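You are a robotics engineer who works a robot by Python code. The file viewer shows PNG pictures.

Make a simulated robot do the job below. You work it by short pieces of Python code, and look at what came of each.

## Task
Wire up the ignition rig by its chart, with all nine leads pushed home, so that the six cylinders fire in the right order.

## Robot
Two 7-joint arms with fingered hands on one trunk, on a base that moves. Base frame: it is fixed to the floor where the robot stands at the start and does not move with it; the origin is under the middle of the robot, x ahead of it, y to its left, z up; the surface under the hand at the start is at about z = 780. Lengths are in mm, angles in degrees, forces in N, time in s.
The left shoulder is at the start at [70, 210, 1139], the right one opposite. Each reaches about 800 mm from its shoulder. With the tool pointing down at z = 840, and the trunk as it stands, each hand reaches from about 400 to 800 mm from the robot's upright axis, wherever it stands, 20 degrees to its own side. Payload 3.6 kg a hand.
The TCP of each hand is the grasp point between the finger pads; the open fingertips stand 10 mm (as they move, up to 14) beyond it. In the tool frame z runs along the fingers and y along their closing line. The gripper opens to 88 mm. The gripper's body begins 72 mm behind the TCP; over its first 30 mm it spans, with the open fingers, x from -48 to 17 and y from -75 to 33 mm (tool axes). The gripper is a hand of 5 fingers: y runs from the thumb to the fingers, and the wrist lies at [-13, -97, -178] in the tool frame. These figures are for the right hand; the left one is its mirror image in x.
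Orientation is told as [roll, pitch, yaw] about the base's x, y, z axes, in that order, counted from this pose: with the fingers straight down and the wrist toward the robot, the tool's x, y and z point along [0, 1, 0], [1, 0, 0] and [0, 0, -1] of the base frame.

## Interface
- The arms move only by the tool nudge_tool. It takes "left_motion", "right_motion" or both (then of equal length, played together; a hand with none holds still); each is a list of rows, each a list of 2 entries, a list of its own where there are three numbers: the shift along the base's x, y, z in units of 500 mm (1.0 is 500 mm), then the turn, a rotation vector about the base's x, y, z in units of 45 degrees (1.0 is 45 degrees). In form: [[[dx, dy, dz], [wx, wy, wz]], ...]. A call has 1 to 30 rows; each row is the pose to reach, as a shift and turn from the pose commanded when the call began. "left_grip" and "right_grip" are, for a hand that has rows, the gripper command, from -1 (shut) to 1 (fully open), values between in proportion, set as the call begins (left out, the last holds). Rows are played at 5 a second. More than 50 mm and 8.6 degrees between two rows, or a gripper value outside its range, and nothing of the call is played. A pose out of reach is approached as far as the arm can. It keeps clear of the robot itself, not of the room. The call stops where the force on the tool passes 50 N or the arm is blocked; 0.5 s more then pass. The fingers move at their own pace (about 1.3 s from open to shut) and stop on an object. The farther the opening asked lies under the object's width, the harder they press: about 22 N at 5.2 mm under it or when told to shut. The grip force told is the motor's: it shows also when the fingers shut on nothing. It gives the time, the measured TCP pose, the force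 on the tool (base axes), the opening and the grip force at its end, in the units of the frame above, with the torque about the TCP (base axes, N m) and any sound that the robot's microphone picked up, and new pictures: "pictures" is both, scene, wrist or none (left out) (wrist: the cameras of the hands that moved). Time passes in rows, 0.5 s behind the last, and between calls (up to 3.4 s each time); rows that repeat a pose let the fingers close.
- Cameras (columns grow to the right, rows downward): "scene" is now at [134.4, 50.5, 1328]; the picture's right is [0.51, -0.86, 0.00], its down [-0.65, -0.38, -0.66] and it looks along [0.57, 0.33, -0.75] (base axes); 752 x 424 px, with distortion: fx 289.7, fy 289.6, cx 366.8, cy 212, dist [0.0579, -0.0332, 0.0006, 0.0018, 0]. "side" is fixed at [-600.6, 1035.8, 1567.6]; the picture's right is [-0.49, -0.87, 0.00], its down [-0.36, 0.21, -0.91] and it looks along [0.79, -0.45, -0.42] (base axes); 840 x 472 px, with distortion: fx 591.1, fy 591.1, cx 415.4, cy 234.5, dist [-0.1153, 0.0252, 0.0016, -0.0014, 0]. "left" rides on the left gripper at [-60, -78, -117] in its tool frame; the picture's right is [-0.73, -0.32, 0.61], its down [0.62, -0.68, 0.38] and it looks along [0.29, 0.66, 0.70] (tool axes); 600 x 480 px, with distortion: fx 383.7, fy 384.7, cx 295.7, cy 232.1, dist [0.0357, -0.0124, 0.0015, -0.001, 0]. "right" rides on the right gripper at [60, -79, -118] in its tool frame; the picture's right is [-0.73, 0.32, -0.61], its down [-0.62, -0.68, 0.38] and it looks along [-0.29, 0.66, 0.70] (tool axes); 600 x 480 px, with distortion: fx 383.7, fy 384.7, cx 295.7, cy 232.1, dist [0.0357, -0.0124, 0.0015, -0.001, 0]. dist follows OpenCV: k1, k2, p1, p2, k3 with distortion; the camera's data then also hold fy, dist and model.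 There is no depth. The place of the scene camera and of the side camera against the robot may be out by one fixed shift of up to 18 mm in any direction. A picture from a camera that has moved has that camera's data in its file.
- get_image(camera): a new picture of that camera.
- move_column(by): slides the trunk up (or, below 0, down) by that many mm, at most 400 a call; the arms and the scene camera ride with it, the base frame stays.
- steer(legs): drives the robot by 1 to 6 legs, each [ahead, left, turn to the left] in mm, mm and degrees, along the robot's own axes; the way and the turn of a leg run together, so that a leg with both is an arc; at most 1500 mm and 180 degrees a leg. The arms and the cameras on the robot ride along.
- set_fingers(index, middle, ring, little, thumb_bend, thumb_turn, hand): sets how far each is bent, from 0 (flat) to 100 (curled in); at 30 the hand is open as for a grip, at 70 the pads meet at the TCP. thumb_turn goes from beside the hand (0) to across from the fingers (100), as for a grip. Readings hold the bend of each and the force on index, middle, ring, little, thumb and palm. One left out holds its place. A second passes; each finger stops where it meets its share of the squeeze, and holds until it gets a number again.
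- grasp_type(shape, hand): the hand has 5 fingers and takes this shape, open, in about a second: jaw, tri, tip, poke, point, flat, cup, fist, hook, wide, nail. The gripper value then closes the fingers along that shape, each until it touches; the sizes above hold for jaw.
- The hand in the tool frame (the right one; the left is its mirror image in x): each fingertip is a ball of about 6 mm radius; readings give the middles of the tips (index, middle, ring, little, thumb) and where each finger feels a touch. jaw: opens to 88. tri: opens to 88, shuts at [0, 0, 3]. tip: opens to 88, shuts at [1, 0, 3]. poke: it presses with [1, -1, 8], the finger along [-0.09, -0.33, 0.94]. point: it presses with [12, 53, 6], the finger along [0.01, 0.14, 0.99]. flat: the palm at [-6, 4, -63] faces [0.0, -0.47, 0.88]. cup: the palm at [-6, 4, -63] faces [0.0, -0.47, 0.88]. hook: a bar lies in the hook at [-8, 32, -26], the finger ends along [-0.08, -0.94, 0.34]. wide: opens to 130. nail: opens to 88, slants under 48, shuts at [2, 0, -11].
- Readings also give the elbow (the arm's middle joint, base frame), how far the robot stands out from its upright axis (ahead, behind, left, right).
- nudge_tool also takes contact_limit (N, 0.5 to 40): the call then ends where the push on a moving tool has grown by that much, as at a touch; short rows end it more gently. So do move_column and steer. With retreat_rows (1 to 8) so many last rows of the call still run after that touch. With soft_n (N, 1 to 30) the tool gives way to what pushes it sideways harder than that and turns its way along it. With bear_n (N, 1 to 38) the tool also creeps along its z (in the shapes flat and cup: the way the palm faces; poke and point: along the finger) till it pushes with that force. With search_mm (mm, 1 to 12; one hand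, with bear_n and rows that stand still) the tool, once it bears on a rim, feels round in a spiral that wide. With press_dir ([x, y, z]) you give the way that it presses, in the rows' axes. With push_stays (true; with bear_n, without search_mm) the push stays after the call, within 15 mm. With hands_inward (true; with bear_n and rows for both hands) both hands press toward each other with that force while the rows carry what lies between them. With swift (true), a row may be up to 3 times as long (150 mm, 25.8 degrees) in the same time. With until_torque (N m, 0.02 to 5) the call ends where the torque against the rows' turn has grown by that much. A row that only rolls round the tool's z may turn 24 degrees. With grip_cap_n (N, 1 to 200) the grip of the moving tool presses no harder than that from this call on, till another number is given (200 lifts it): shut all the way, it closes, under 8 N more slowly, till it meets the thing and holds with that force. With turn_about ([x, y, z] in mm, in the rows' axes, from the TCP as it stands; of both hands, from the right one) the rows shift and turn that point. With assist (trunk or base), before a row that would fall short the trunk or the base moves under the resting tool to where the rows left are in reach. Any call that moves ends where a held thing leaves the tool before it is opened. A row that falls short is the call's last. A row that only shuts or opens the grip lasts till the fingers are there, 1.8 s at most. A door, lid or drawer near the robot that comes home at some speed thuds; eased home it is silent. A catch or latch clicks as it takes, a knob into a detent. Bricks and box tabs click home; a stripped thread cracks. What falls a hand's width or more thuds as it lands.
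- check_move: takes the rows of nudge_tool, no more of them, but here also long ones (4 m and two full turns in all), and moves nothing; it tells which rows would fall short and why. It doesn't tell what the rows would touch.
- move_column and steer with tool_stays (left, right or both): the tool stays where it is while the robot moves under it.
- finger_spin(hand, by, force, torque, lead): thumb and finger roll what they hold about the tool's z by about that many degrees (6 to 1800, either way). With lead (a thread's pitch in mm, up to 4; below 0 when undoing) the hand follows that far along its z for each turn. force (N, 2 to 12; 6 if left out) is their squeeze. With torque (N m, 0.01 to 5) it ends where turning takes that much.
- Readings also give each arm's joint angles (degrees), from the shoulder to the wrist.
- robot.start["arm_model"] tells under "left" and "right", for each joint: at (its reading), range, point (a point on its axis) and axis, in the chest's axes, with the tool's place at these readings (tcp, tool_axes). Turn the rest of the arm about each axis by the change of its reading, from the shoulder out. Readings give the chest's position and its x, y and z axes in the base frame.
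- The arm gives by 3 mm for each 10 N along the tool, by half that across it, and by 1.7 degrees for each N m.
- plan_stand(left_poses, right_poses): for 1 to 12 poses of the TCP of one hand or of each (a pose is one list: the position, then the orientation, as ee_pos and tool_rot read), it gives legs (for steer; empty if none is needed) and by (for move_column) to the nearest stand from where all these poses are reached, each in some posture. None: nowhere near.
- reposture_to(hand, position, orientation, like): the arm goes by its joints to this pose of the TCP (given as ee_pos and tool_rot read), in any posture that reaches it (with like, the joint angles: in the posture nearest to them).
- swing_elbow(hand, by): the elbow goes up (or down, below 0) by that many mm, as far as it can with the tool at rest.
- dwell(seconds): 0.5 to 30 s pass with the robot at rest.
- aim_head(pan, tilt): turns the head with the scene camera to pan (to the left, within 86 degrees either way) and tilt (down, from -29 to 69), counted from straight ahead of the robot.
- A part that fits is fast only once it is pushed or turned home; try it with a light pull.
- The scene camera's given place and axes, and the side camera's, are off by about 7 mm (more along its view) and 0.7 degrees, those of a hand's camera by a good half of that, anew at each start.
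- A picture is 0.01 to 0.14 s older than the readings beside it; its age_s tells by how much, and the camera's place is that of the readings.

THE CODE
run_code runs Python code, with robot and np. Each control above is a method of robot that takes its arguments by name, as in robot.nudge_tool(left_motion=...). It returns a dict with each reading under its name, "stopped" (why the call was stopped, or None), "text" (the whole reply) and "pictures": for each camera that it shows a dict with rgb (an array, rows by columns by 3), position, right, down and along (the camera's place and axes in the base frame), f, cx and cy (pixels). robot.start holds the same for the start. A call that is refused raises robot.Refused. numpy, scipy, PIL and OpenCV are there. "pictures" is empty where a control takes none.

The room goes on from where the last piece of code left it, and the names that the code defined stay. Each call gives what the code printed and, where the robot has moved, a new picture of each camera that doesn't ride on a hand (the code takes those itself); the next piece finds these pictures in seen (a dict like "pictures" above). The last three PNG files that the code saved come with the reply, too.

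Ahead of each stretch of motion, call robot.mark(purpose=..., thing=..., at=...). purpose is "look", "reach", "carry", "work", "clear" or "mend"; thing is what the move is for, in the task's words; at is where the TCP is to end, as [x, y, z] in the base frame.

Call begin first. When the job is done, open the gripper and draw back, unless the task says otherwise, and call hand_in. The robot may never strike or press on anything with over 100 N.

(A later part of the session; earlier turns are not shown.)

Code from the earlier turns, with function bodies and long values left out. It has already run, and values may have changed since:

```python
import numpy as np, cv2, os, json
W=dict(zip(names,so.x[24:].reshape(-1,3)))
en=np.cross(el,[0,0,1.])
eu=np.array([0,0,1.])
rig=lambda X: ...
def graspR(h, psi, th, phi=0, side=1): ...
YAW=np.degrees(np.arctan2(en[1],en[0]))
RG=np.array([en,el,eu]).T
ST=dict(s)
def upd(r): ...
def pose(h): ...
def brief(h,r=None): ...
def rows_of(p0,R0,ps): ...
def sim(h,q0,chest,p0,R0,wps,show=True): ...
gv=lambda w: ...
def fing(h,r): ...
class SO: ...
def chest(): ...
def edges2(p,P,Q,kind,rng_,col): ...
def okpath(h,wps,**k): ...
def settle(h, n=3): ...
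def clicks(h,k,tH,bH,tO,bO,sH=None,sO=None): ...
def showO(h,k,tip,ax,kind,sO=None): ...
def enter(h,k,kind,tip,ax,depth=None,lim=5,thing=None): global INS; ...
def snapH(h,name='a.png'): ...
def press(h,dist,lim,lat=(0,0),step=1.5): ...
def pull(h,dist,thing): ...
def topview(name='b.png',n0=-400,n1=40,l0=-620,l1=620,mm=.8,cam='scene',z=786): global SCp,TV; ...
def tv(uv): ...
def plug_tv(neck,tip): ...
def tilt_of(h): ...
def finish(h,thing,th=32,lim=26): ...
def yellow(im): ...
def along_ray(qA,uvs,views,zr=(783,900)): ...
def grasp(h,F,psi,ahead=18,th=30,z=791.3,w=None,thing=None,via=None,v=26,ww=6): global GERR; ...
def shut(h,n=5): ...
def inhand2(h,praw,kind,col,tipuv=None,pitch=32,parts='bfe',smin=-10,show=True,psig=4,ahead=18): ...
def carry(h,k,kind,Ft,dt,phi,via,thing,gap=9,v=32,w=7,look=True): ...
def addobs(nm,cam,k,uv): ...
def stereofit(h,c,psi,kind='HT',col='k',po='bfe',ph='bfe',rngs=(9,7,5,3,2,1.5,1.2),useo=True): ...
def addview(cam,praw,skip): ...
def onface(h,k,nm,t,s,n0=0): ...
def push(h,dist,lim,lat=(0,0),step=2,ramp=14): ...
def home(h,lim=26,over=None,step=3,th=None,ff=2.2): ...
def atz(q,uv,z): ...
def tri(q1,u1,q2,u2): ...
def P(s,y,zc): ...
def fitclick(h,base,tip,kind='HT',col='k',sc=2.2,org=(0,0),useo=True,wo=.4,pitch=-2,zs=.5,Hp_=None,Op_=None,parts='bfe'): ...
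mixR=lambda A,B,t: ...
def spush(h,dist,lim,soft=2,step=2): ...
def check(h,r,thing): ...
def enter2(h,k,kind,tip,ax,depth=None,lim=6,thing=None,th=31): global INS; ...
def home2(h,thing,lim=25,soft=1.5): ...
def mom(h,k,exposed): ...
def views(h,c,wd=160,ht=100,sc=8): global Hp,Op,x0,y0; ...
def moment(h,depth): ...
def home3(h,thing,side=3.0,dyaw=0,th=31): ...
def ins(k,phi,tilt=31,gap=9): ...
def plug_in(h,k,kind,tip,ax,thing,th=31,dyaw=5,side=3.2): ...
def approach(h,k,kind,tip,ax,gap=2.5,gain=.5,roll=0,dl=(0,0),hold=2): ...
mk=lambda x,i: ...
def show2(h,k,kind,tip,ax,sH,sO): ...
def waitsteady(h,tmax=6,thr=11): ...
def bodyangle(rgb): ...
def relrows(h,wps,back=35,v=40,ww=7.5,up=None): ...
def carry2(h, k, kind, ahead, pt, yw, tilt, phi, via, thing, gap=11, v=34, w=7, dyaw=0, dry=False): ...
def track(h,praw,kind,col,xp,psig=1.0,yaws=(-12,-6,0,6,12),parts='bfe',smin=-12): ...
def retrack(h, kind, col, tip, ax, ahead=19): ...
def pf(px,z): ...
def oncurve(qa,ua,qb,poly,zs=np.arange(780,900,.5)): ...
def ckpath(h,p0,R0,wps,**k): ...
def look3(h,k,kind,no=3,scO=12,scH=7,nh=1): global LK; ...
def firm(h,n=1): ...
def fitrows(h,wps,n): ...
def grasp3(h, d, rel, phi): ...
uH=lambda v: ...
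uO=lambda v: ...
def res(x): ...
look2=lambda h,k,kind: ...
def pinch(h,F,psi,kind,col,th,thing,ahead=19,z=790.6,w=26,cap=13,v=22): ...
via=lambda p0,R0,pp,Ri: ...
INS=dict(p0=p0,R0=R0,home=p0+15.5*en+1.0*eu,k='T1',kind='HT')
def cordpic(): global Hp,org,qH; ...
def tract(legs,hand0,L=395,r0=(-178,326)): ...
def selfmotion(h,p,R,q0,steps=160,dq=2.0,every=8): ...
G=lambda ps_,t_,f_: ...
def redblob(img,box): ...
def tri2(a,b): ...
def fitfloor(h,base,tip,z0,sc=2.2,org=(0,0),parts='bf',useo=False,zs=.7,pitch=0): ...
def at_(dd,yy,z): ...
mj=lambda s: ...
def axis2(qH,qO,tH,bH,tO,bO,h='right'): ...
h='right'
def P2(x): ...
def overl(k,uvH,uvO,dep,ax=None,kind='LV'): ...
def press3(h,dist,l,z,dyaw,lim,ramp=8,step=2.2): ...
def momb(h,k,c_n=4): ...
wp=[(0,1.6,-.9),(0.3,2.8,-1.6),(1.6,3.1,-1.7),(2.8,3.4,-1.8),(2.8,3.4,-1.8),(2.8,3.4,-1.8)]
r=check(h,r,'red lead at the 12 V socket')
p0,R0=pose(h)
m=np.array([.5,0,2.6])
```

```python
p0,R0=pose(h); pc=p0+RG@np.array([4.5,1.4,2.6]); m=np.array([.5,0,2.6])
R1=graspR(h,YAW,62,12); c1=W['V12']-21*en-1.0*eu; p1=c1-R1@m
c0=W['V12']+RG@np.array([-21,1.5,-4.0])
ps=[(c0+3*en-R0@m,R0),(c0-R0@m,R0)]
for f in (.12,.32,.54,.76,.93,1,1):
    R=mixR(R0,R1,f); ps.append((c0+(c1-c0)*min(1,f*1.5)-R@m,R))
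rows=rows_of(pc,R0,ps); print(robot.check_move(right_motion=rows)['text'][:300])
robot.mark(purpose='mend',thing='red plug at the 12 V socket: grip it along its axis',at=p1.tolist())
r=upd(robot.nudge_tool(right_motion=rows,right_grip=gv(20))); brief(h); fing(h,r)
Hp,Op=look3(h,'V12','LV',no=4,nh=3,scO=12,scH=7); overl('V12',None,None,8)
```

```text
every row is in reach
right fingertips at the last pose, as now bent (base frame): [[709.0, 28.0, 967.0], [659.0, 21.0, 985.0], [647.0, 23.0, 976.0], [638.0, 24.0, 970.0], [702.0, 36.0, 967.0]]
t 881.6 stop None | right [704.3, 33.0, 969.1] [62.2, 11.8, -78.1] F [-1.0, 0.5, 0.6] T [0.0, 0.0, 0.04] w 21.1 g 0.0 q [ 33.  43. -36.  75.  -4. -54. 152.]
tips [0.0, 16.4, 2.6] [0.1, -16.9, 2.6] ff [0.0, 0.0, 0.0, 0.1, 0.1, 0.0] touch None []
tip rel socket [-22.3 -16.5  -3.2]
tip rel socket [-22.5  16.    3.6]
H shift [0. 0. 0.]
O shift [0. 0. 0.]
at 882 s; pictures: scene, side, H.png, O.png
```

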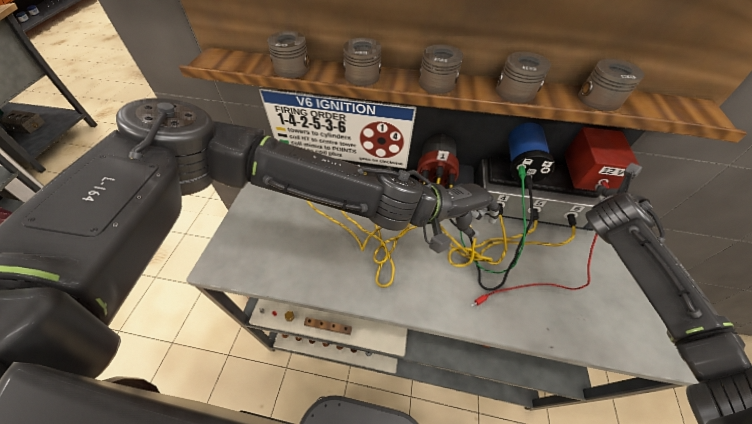

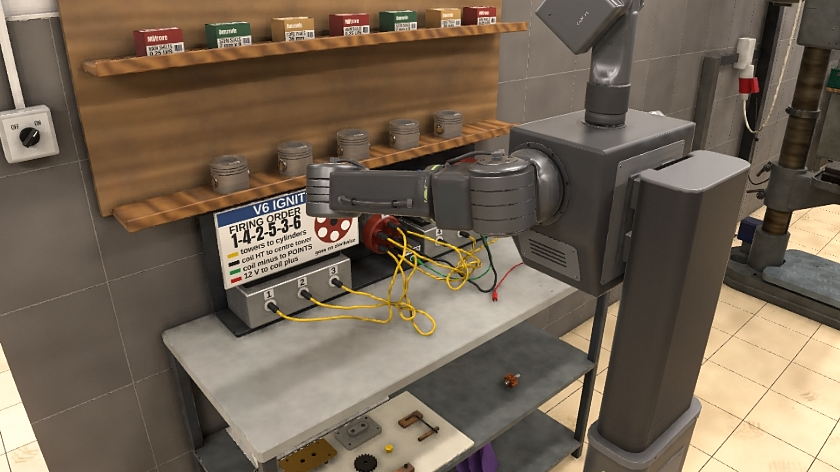

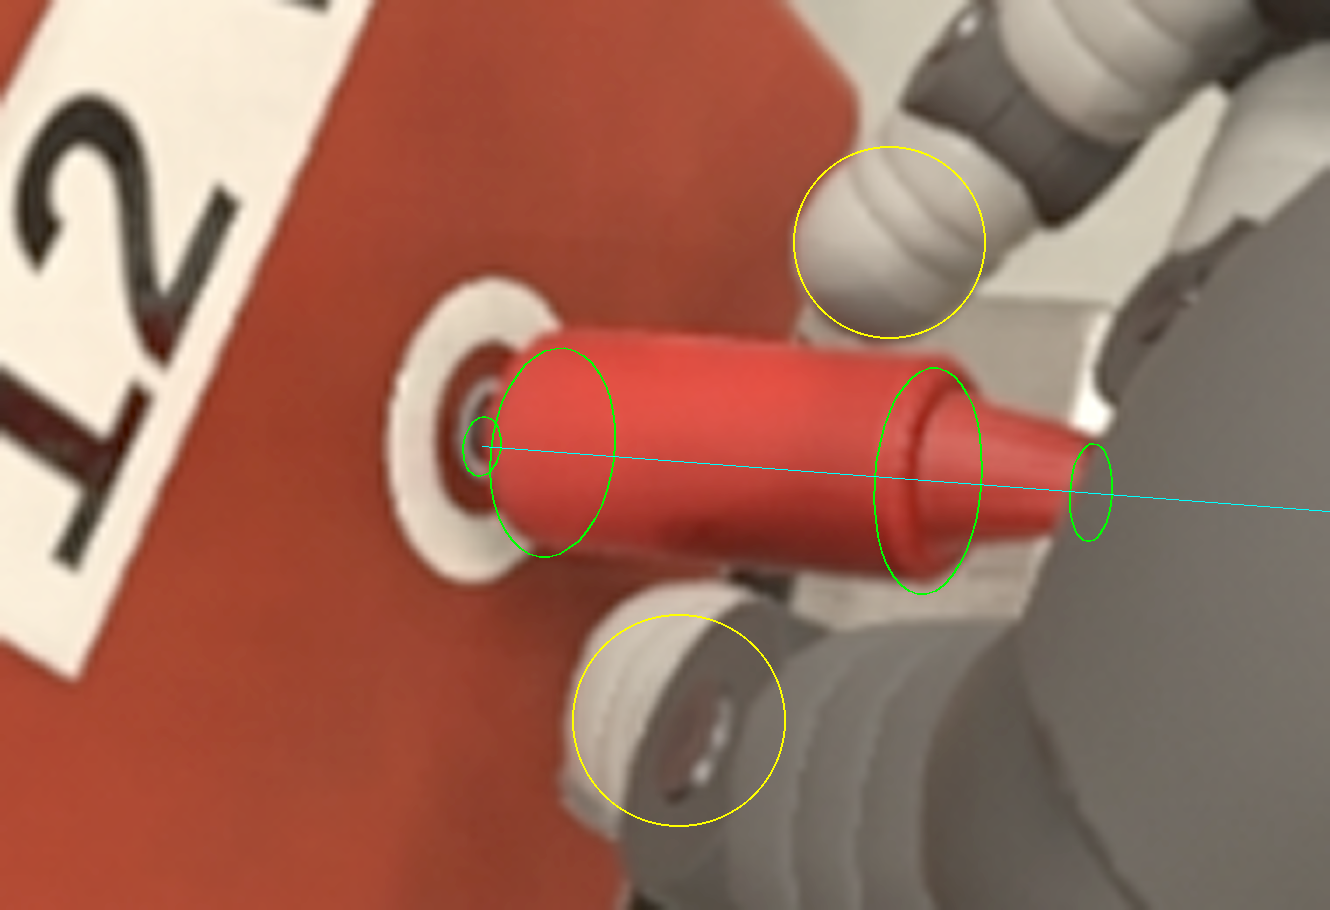

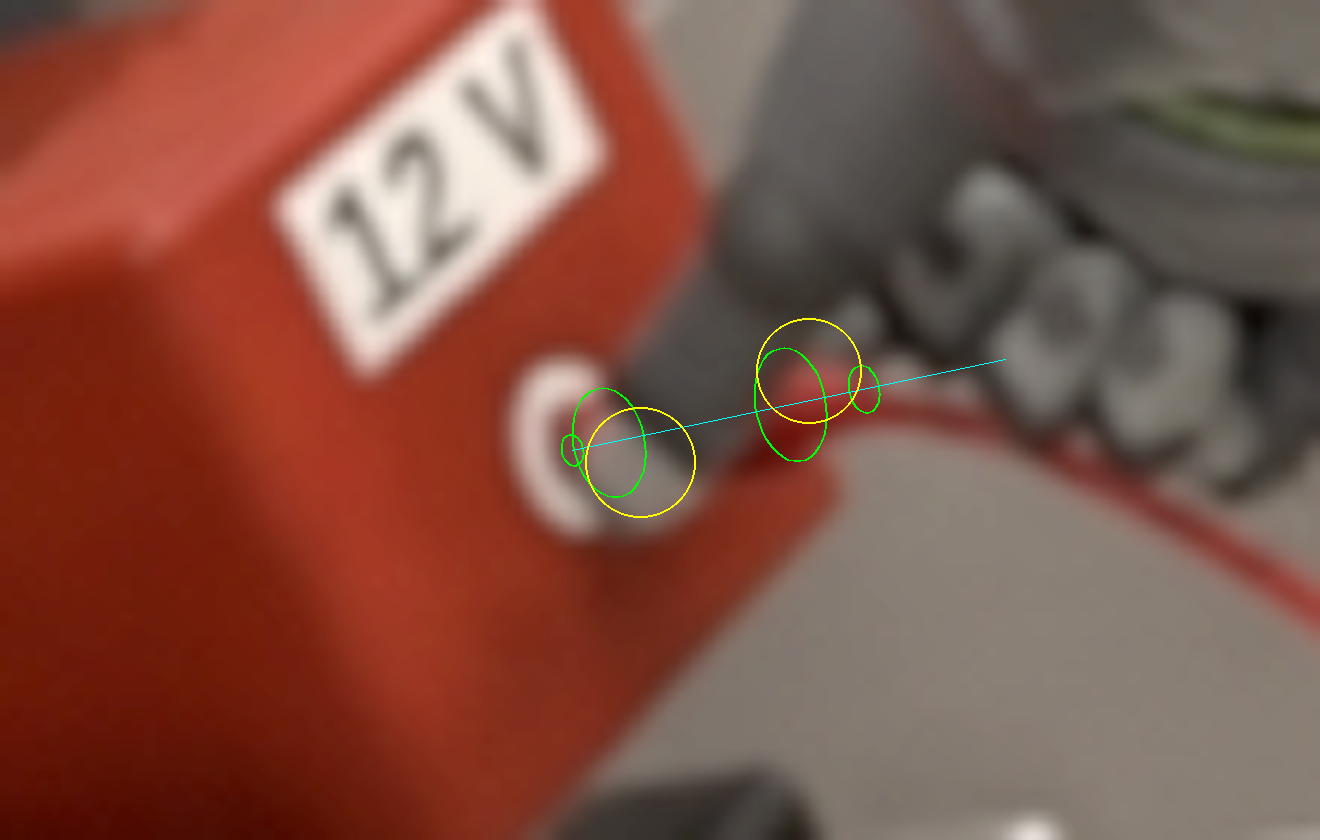

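```python
p0,R0=pose(h); d=RG@np.array([0.0,-0.6,-1.2])
robot.mark(purpose='reach',thing='red plug at the 12 V socket',at=(p0+d).tolist())
r=upd(robot.nudge_tool(right_motion=rows_of(p0,R0,[(p0+d,R0)]*4),right_grip=-1,grip_cap_n=200)); brief(h); fing(h,r)
INS['home']=pose(h)[0]+5.5*en
Hp,Op=look3(h,'V12','LV',no=4,nh=3,scO=12,scH=7); overl('V12',None,None,8); momb(h,'V12'); print(RG.T@ST['right_mean force'])
```

```text
t 883.0 stop None | right [703.7, 32.4, 968.9] [62.2, 11.8, -78.1] F [1.2, -0.5, 3.0] T [0.01, 0.0, -0.02] w 6.0 g 22.0 q [ 33.  43. -36.  75.  -4. -53. 152.]
tips [1.4, 8.3, 3.2] [1.4, -10.2, 2.5] ff [19.2, 0.0, 0.1, 0.1, 19.3, 0.1] touch [[-0.7, 4.7, 4.4], None, None, None, [-1.1, -7.0, 4.1]] []
tip rel socket [-21.9  -9.3  -0.9]
tip rel socket [-22.6   8.8   3.3]
H shift [0. 0. 0.]
O shift [0. 0. 0.]
F [ 1.1 -0.7  3. ] M bore [0.007, 0.088, 0.003] lever 29 dF [ 0.   0.1 -3. ] TCP rel [-25.4  -1.2   1.1]
[ 0.3 -0.3  1.9]
at 883 s; pictures: scene, side, H.png, O.png
```

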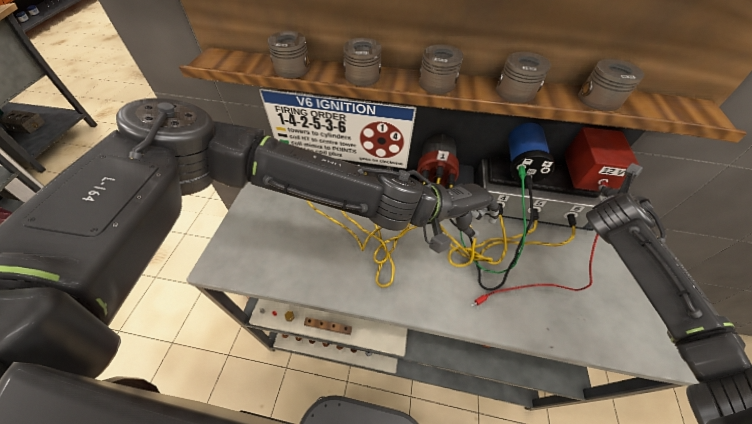

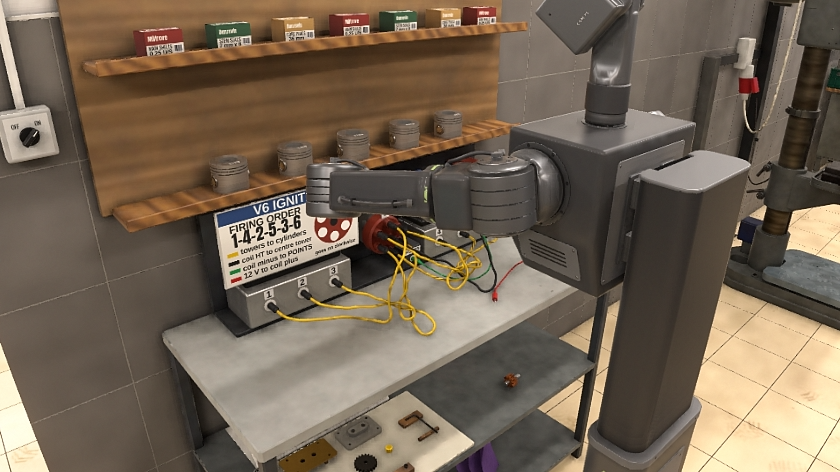

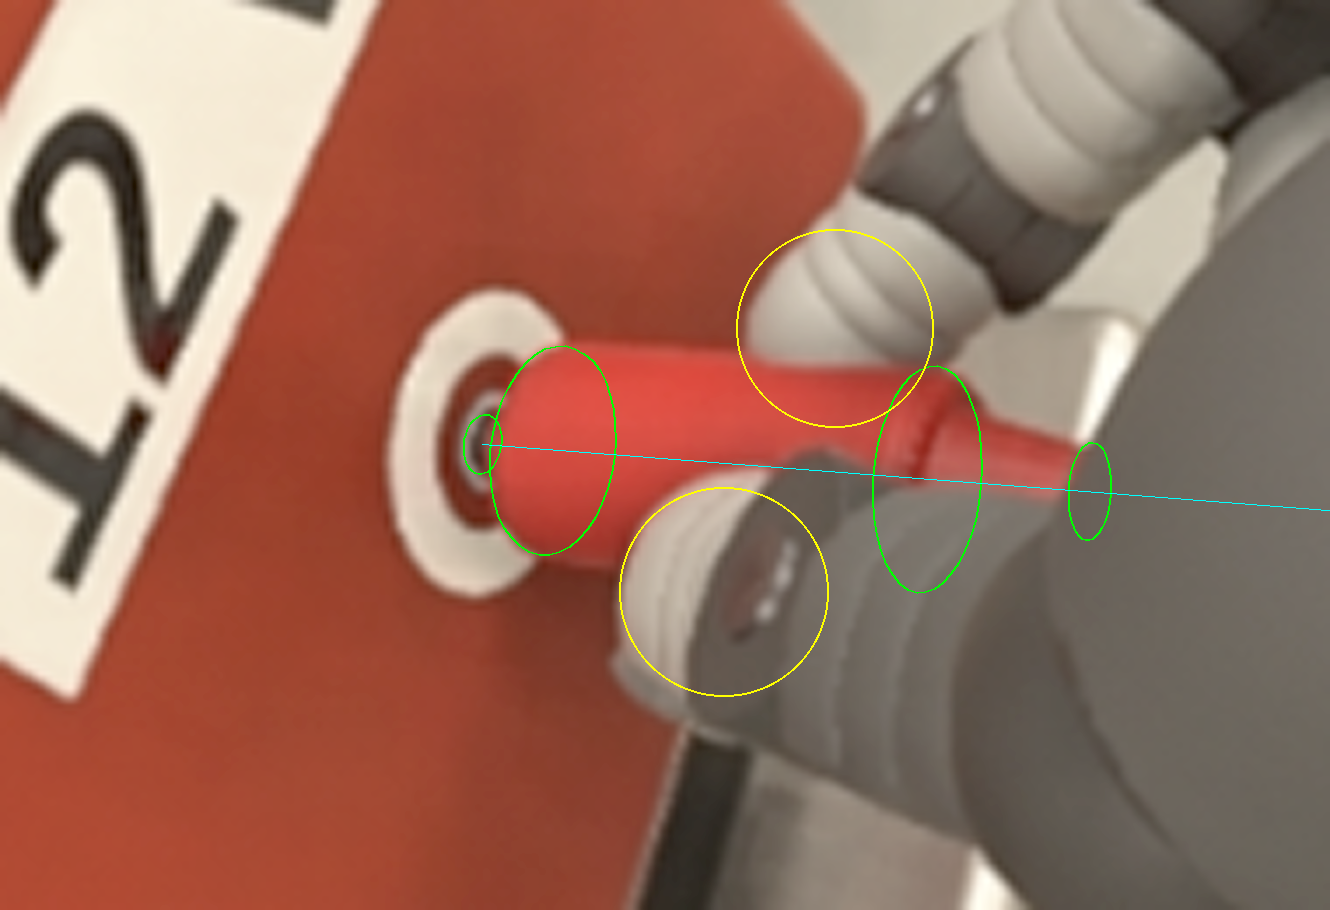

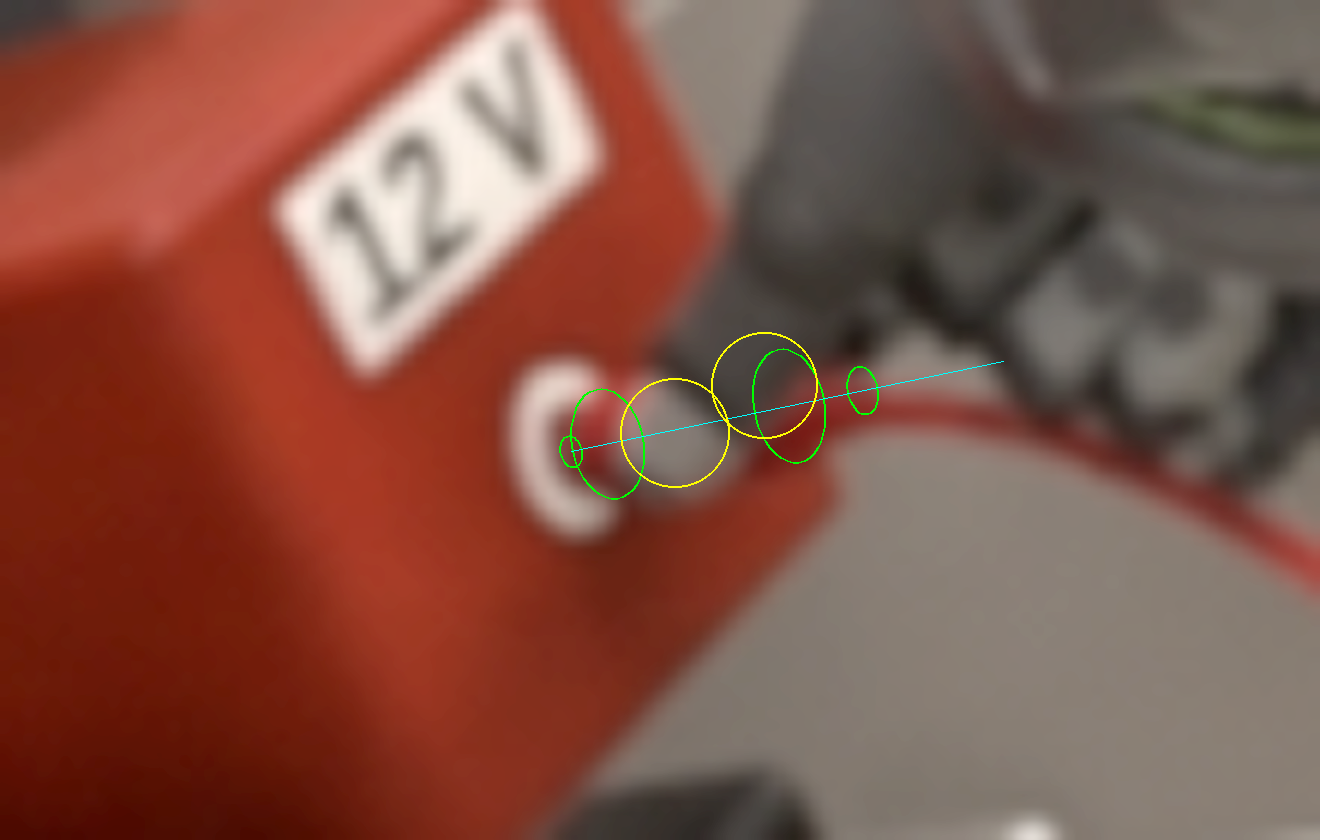

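```python
p0,R0=pose(h); d=RG@np.array([-0.5,0.0,-2.3])
r=upd(robot.nudge_tool(right_motion=rows_of(p0,R0,[(p0,R0),(p0+d,R0),(p0+d,R0)]),right_grip=gv(14.5))); brief(h); fing(h,r)
p0,R0=pose(h); print(RG.T@(p0-W['V12']))
r=upd(robot.nudge_tool(right_motion=rows_of(p0,R0,[(p0,R0)]*3),right_grip=-1,grip_cap_n=200)); brief(h); fing(h,r)
INS['home']=pose(h)[0]+5.5*en
Hp,Op=look3(h,'V12','LV',no=4,nh=3,scO=12,scH=7); overl('V12',None,None,8); momb(h,'V12'); print(RG.T@ST['right_mean force'])
```

```text
t 884.7 stop None | right [704.7, 32.2, 965.8] [62.2, 11.8, -78.1] F [0.4, 0.0, 1.3] T [-0.02, 0.02, -0.03] w 15.4 g 0.0 q [ 34.  43. -37.  75.  -4. -53. 154.]
tips [-0.3, 12.8, 3.1] [-0.2, -13.8, 2.6] ff [0.0, 0.0, 0.1, 0.1, 0.1, 0.1] touch None []
[-24.5  -1.6  -2. ]
t 887.4 stop None | right [704.8, 31.7, 965.7] [62.4, 11.9, -78.2] F [2.4, 0.2, -0.2] T [0.0, 0.02, 0.01] w 3.7 g 22.1 q [ 33.  43. -37.  75.  -4. -53. 154.]
tips [1.0, 6.6, 2.3] [-1.7, -9.6, 2.1] ff [19.2, 0.1, 0.0, 0.1, 18.7, 0.0] touch [[1.9, 4.1, 3.6], None, None, None, [-0.4, -6.8, 2.0]] []
tip rel socket [-22.   -8.5  -3.6]
tip rel socket [-23.5   7.8  -2.6]
H shift [0. 0. 0.]
O shift [0. 0. 0.]
F [ 2.4 -0.3 -0.2] M bore [0.004, 0.009, 0.023] lever 29 dF [ 0.   0.8 -0.3] TCP rel [-24.5  -2.1  -2.1]
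[ 0.6 -0.1  0. ]
at 887 s; pictures: scene, side, H.png, O.png
```

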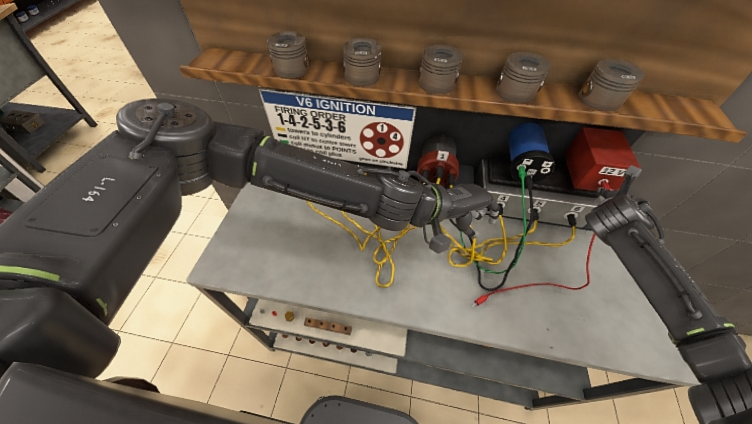

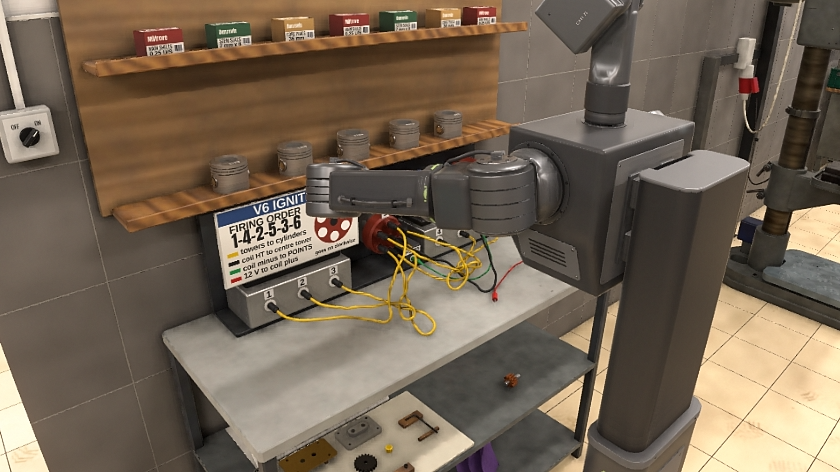

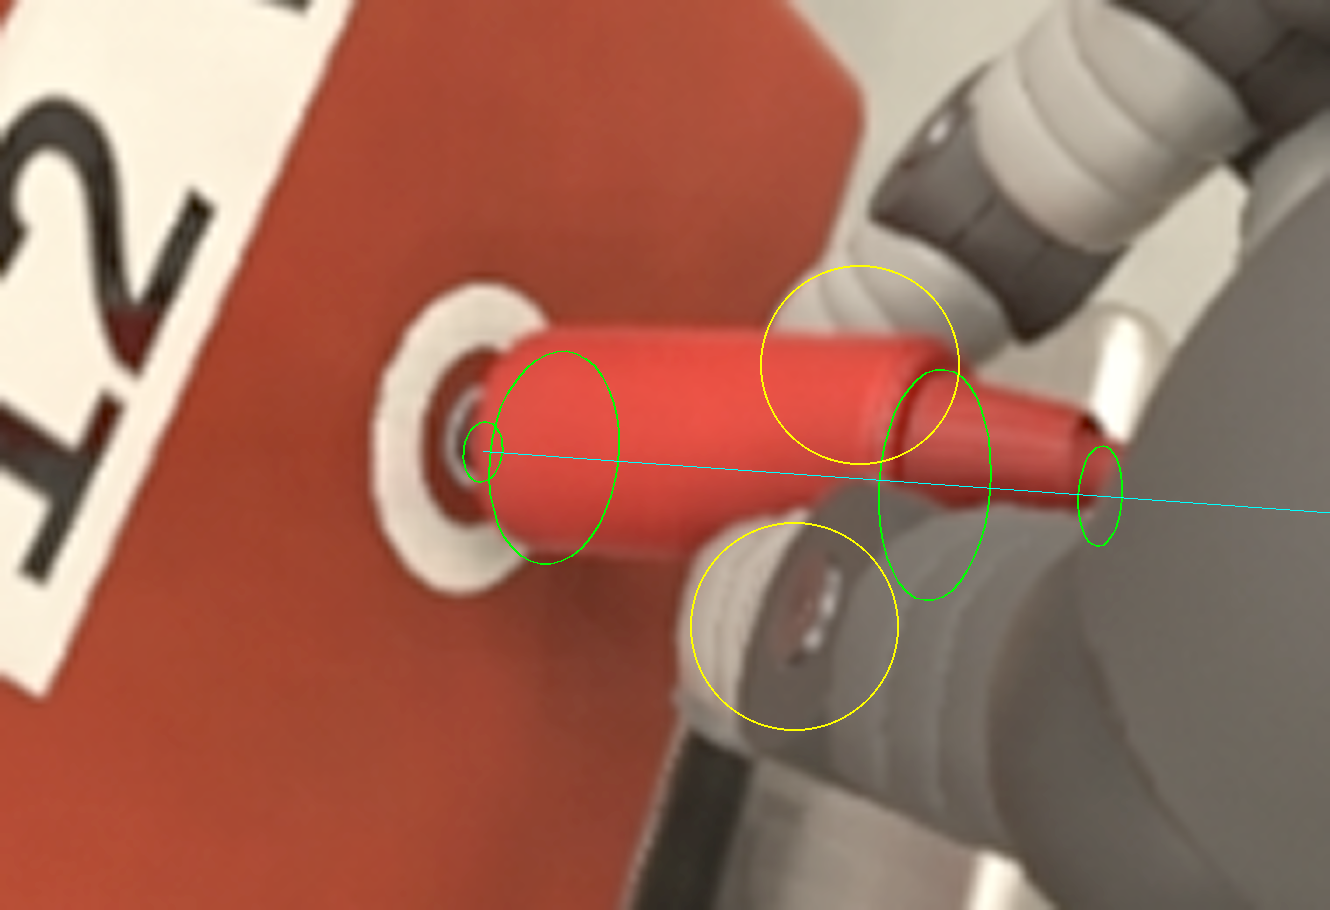

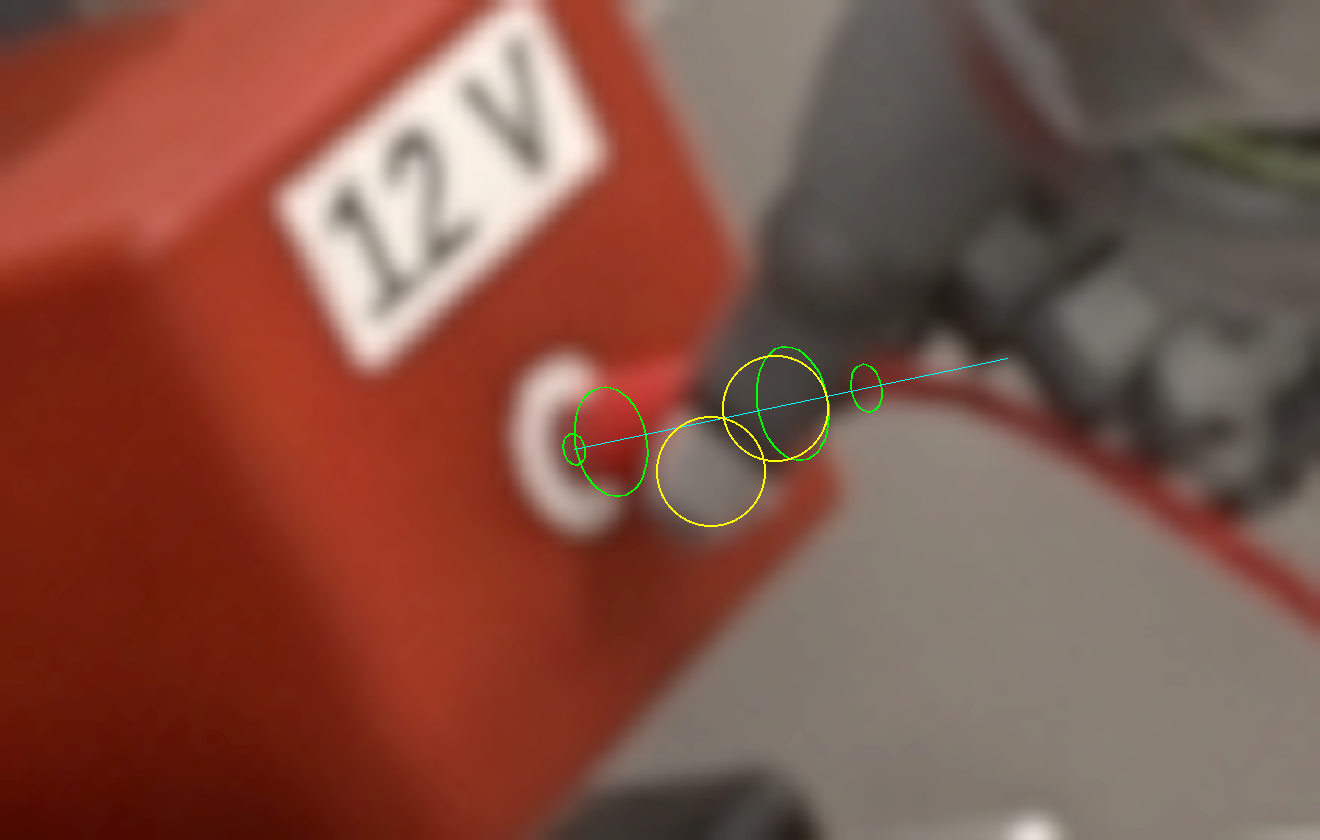

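```python
p0,R0=pose(h); P_LOW=p0.copy(); d=RG@np.array([-8,1.5,32.])
robot.mark(purpose='mend',thing='red plug at the 12 V socket: change to a three-finger grip',at=(p0+d).tolist())
ps=[(p0,R0),(p0+d*.08,R0),(p0+d*.4,R0),(p0+d*.8,R0),(p0+d,R0)]
r=upd(robot.nudge_tool(right_motion=rows_of(p0,R0,ps),right_grip=gv(26))); brief(h); fing(h,r)
r=upd(robot.grasp_type(shape='tri',hand='right')); brief(h); print(ST['right_fingertips'],ST['right_bend'])
Hp,Op=look3(h,'V12','LV',no=4,nh=3,scO=12,scH=7); overl('V12',None,None,8)
```

```text
t 889.5 stop None | right [695.5, 30.6, 997.9] [62.4, 11.9, -78.2] F [0.0, 0.1, 0.4] T [0.0, 0.0, 0.0] w 28.6 g 0.0 q [ 33.  46. -35.  82.  -1. -58. 152.]
tips [0.2, 19.0, 3.7] [0.5, -19.8, 2.4] ff [0.0, 0.0, 0.1, 0.0, 0.1, 0.1] touch None []
t 890.5 stop None | right [695.4, 30.6, 997.8] [62.5, 11.9, -78.3] F [-0.1, 0.0, -0.6] T [0.02, -0.01, 0.01] w 79.1 g 0.2 q [ 33.  46. -35.  82.  -1. -58. 152.]
[[7.5, 48.5, 2.3], [-8.1, 44.0, 4.8], [-21.0, -5.8, -45.6], [-29.3, -6.9, -51.9], [0.2, -49.2, 1.6]] [31.0, 35.0, 95.0, 96.0, 33.0, 98.0]
tip rel socket [-28.3 -49.9  25.5]
tip rel socket [-32.6  46.9  39.6]
H shift [0. 0. 0.]
O shift [0. 0. 0.]
at 892 s; pictures: scene, side, H.png, O.png
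```

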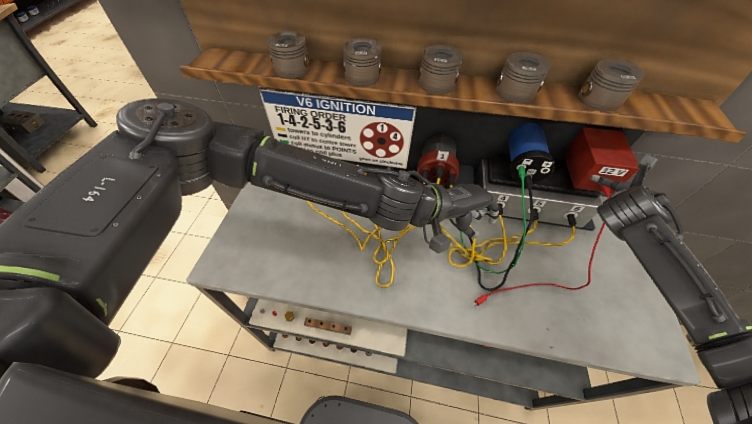

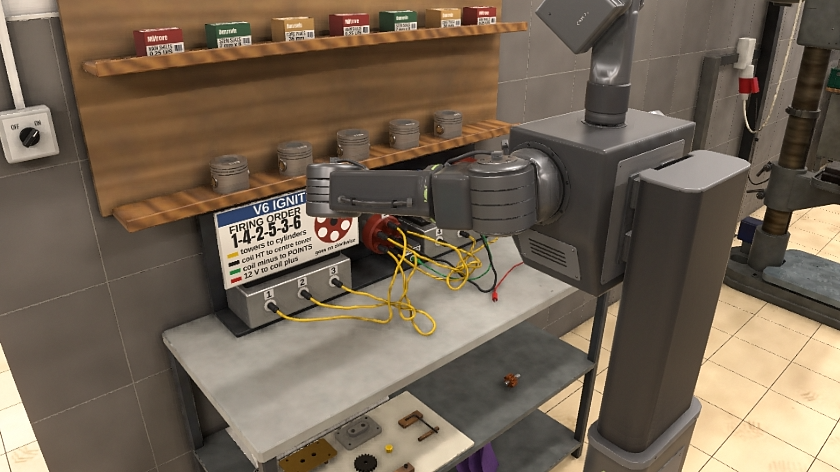

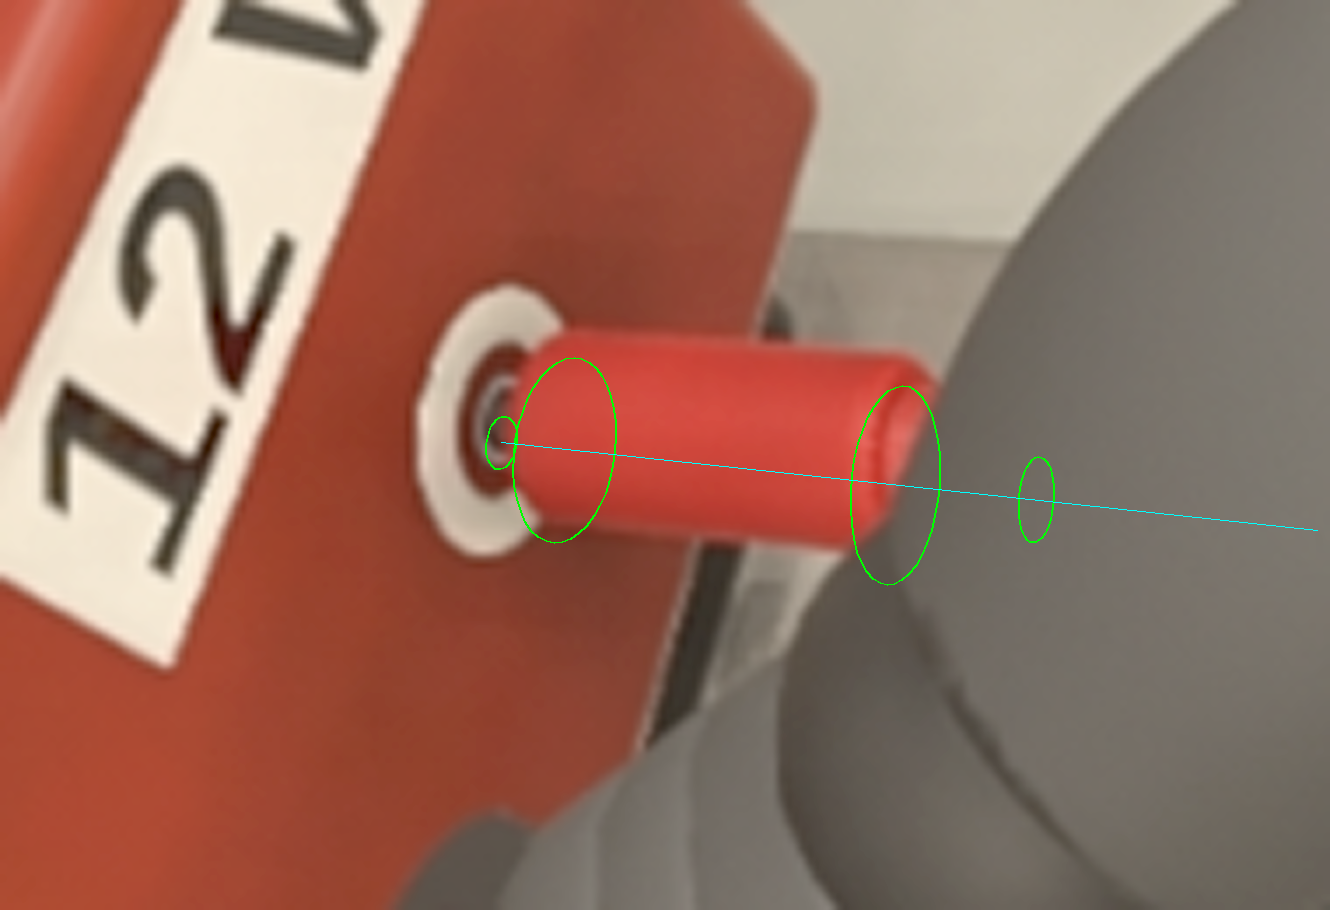

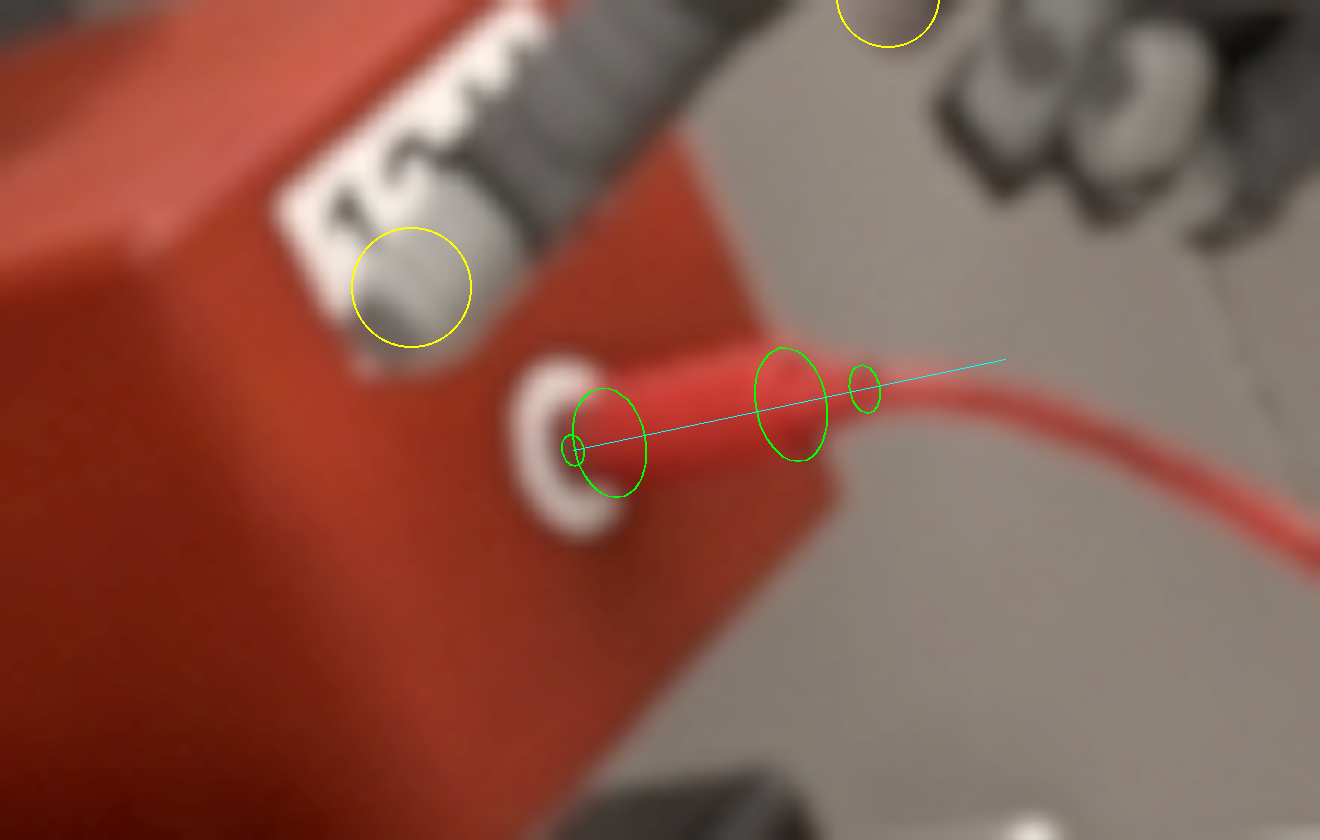

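```python
p0,R0=pose(h); m=np.array([-.3,0,3.]); R1=graspR(h,YAW,64,12)
p1=W['V12']+RG@np.array([-21.5,-.6,-.6])-R1@m
robot.mark(purpose='reach',thing='red plug at the 12 V socket',at=p1.tolist())
ps=[(p0+(p1-p0)*f,mixR(R0,R1,f)) for f in (.1,.3,.55,.8,.95,1,1)]
r=upd(robot.nudge_tool(right_motion=rows_of(p0,R0,ps),right_grip=gv(22))); brief(h); print(ST['right_fingertips'],ST['right_bend'],ST['right_finger forces'])
Hp,Op=look3(h,'V12','LV',no=4,nh=3,scO=12,scH=7); overl('V12',None,None,8)
p0,R0=pose(h); print([RG.T@(p0+R0@np.array(t)-W['V12']) for t in ST['right_fingertips']])
```

```text
t 895.0 stop None | right [706.6, 34.1, 969.2] [63.8, 11.9, -78.3] F [-1.1, -0.4, 0.5] T [-0.01, 0.02, -0.03] w 22.7 g 0.1 q [ 32.  41. -32.  75.  -6. -53. 152.]
[[6.5, 16.3, 2.8], [-8.1, 15.8, 3.3], [-19.6, -6.0, -46.5], [-31.3, -7.3, -52.2], [0.1, -17.7, 2.2]] [60.0, 61.0, 95.0, 96.0, 60.0, 100.0] [0.0, 0.1, 0.0, 0.0, 0.0, 0.0]
tip rel socket [-16.8 -17.    2.5]
tip rel socket [-20.3  17.4   4.2]
H shift [0. 0. 0.]
O shift [0. 0. 0.]
[array([-16.8, -17. ,   2.5]), array([-22.8, -13.8, -10.4]), array([-72.7,   5. ,   5.5]), array([-82.9,   7.9,  -2. ]), array([-20.3,  17.4,   4.2])]
at 895 s; pictures: scene, side, H.png, O.png
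```

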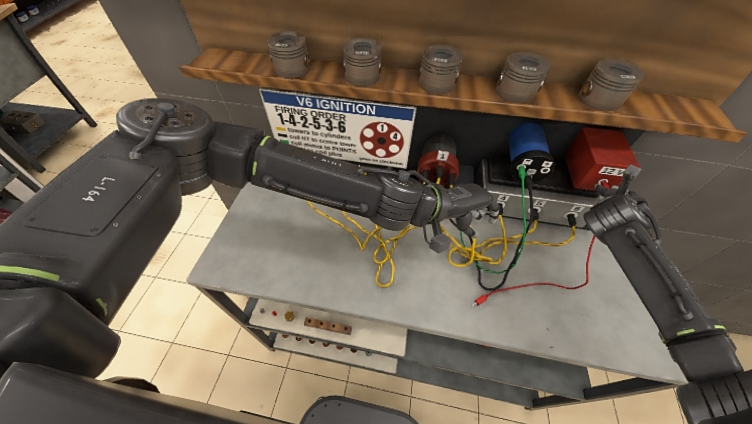

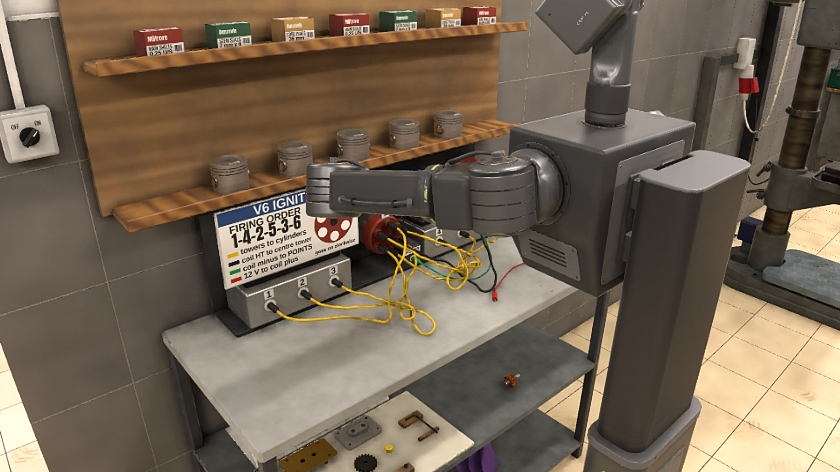

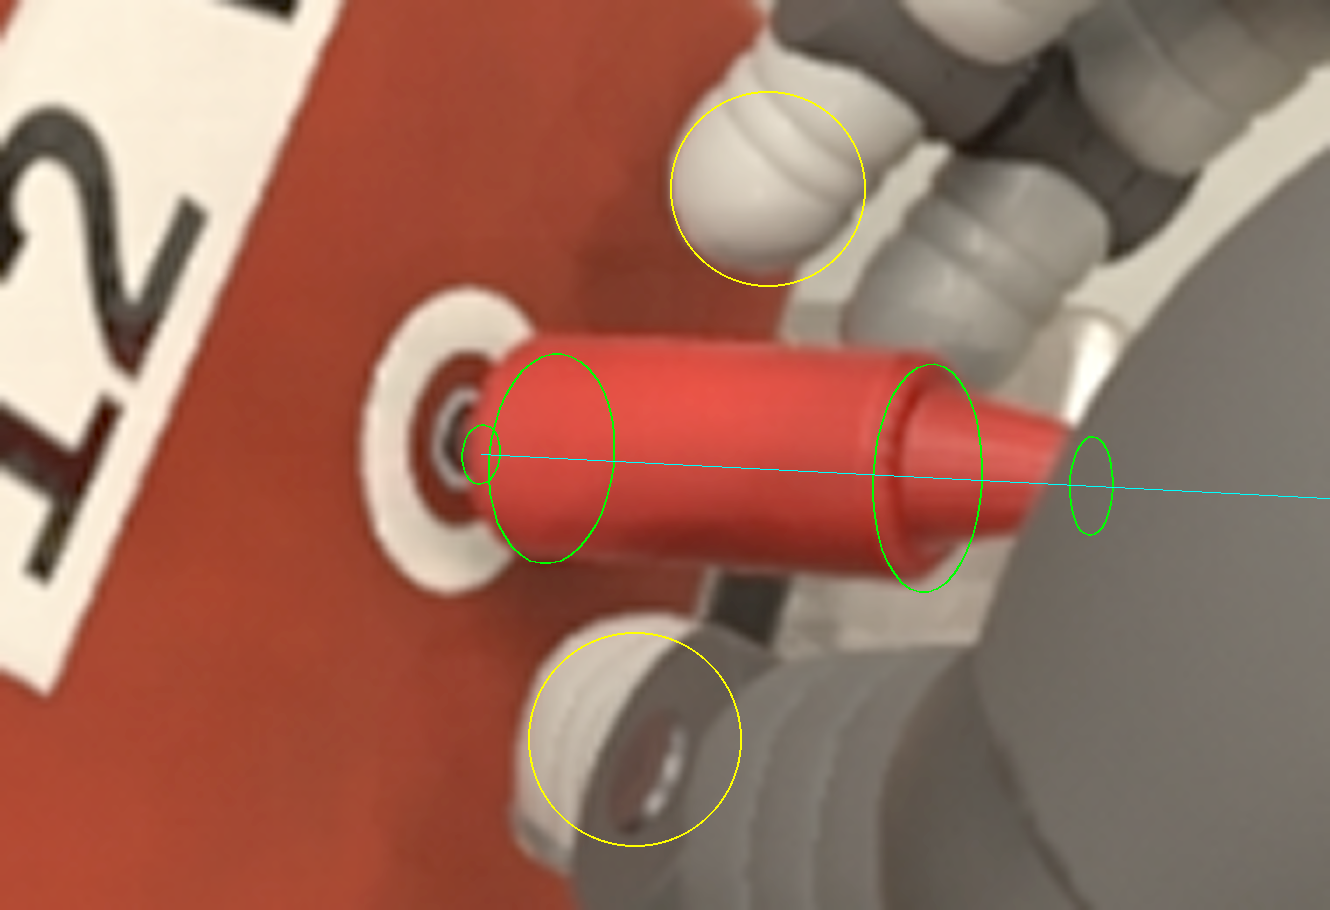

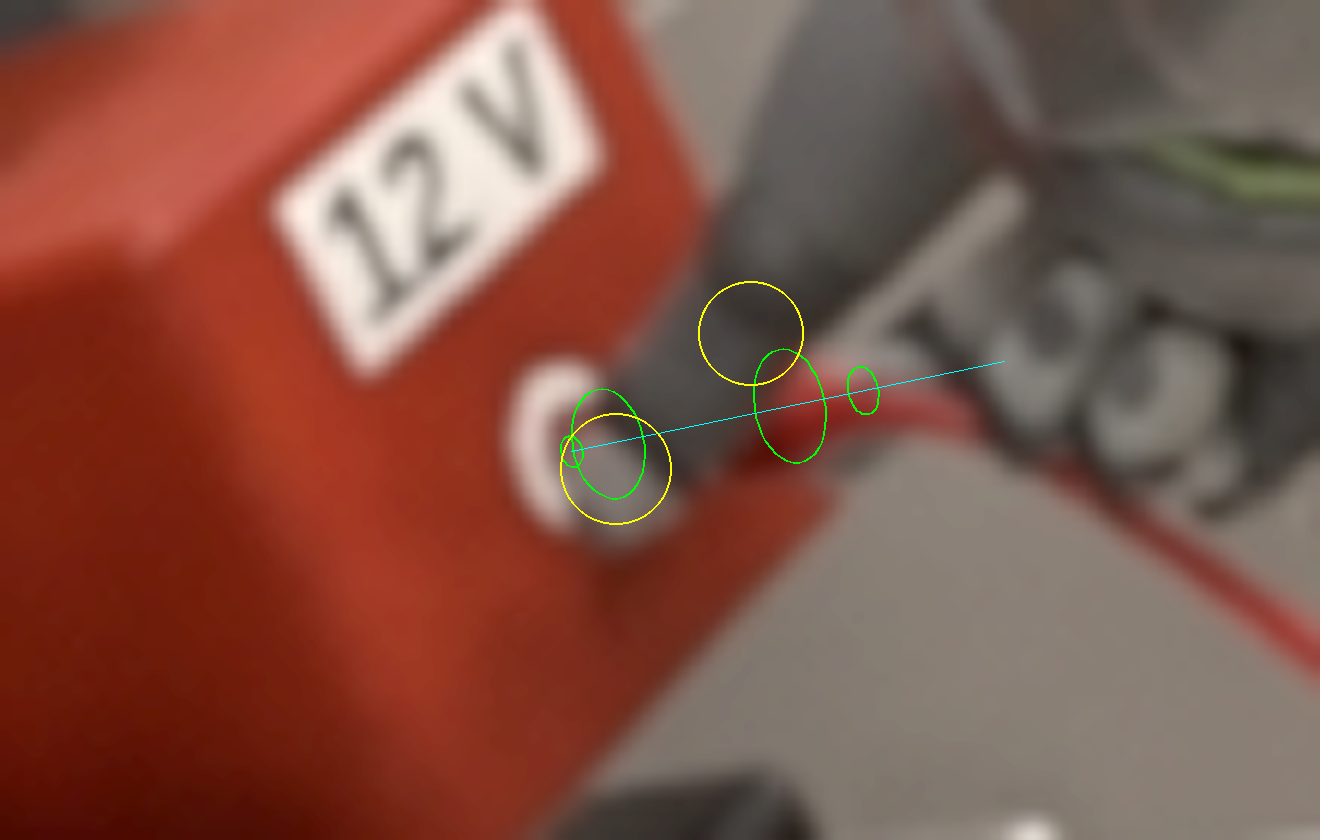

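```python
p0,R0=pose(h); d=RG@np.array([-1.5,-0.5,-0.5])
r=upd(robot.nudge_tool(right_motion=rows_of(p0,R0,[(p0+d,R0)]*4),right_grip=-1,grip_cap_n=200)); brief(h); print(ST['right_fingertips'],ST['right_finger forces'],r.get('right_touch'))
INS['home']=pose(h)[0]+5.5*en
Hp,Op=look3(h,'V12','LV',no=4,nh=3,scO=12,scH=7); overl('V12',None,None,8); momb(h,'V12'); print(RG.T@ST['right_mean force'])
```

```text
t 896.4 stop None | right [705.0, 35.4, 968.4] [63.8, 11.9, -78.3] F [-1.0, 1.6, 0.8] T [0.02, -0.04, -0.02] w 3.7 g 18.0 q [ 31.  41. -32.  75.  -6. -53. 153.]
[[11.5, 7.4, 3.1], [-9.8, 2.4, 0.6], [-21.2, -7.0, -48.8], [-29.6, -7.7, -54.4], [0.2, -7.4, 2.0]] [11.7, 6.2, 0.0, 0.0, 17.8, 0.0] [[9.6, 5.3, 4.5], [-7.1, 4.7, -2.6], None, None, [0.0, -3.0, 1.7]]
tip rel socket [-15.7  -7.6   7.8]
tip rel socket [-21.7   8.9   1.4]
H shift [0. 0. 0.]
O shift [0. 0. 0.]
F [-0.7  1.8  0.8] M bore [0.012, -0.022, -0.068] lever 28 dF [ 0.  -2.5  0.8] TCP rel [-23.6   1.5   0.6]
[-0.5  0.4  0.9]
at 897 s; pictures: scene, side, H.png, O.png
```

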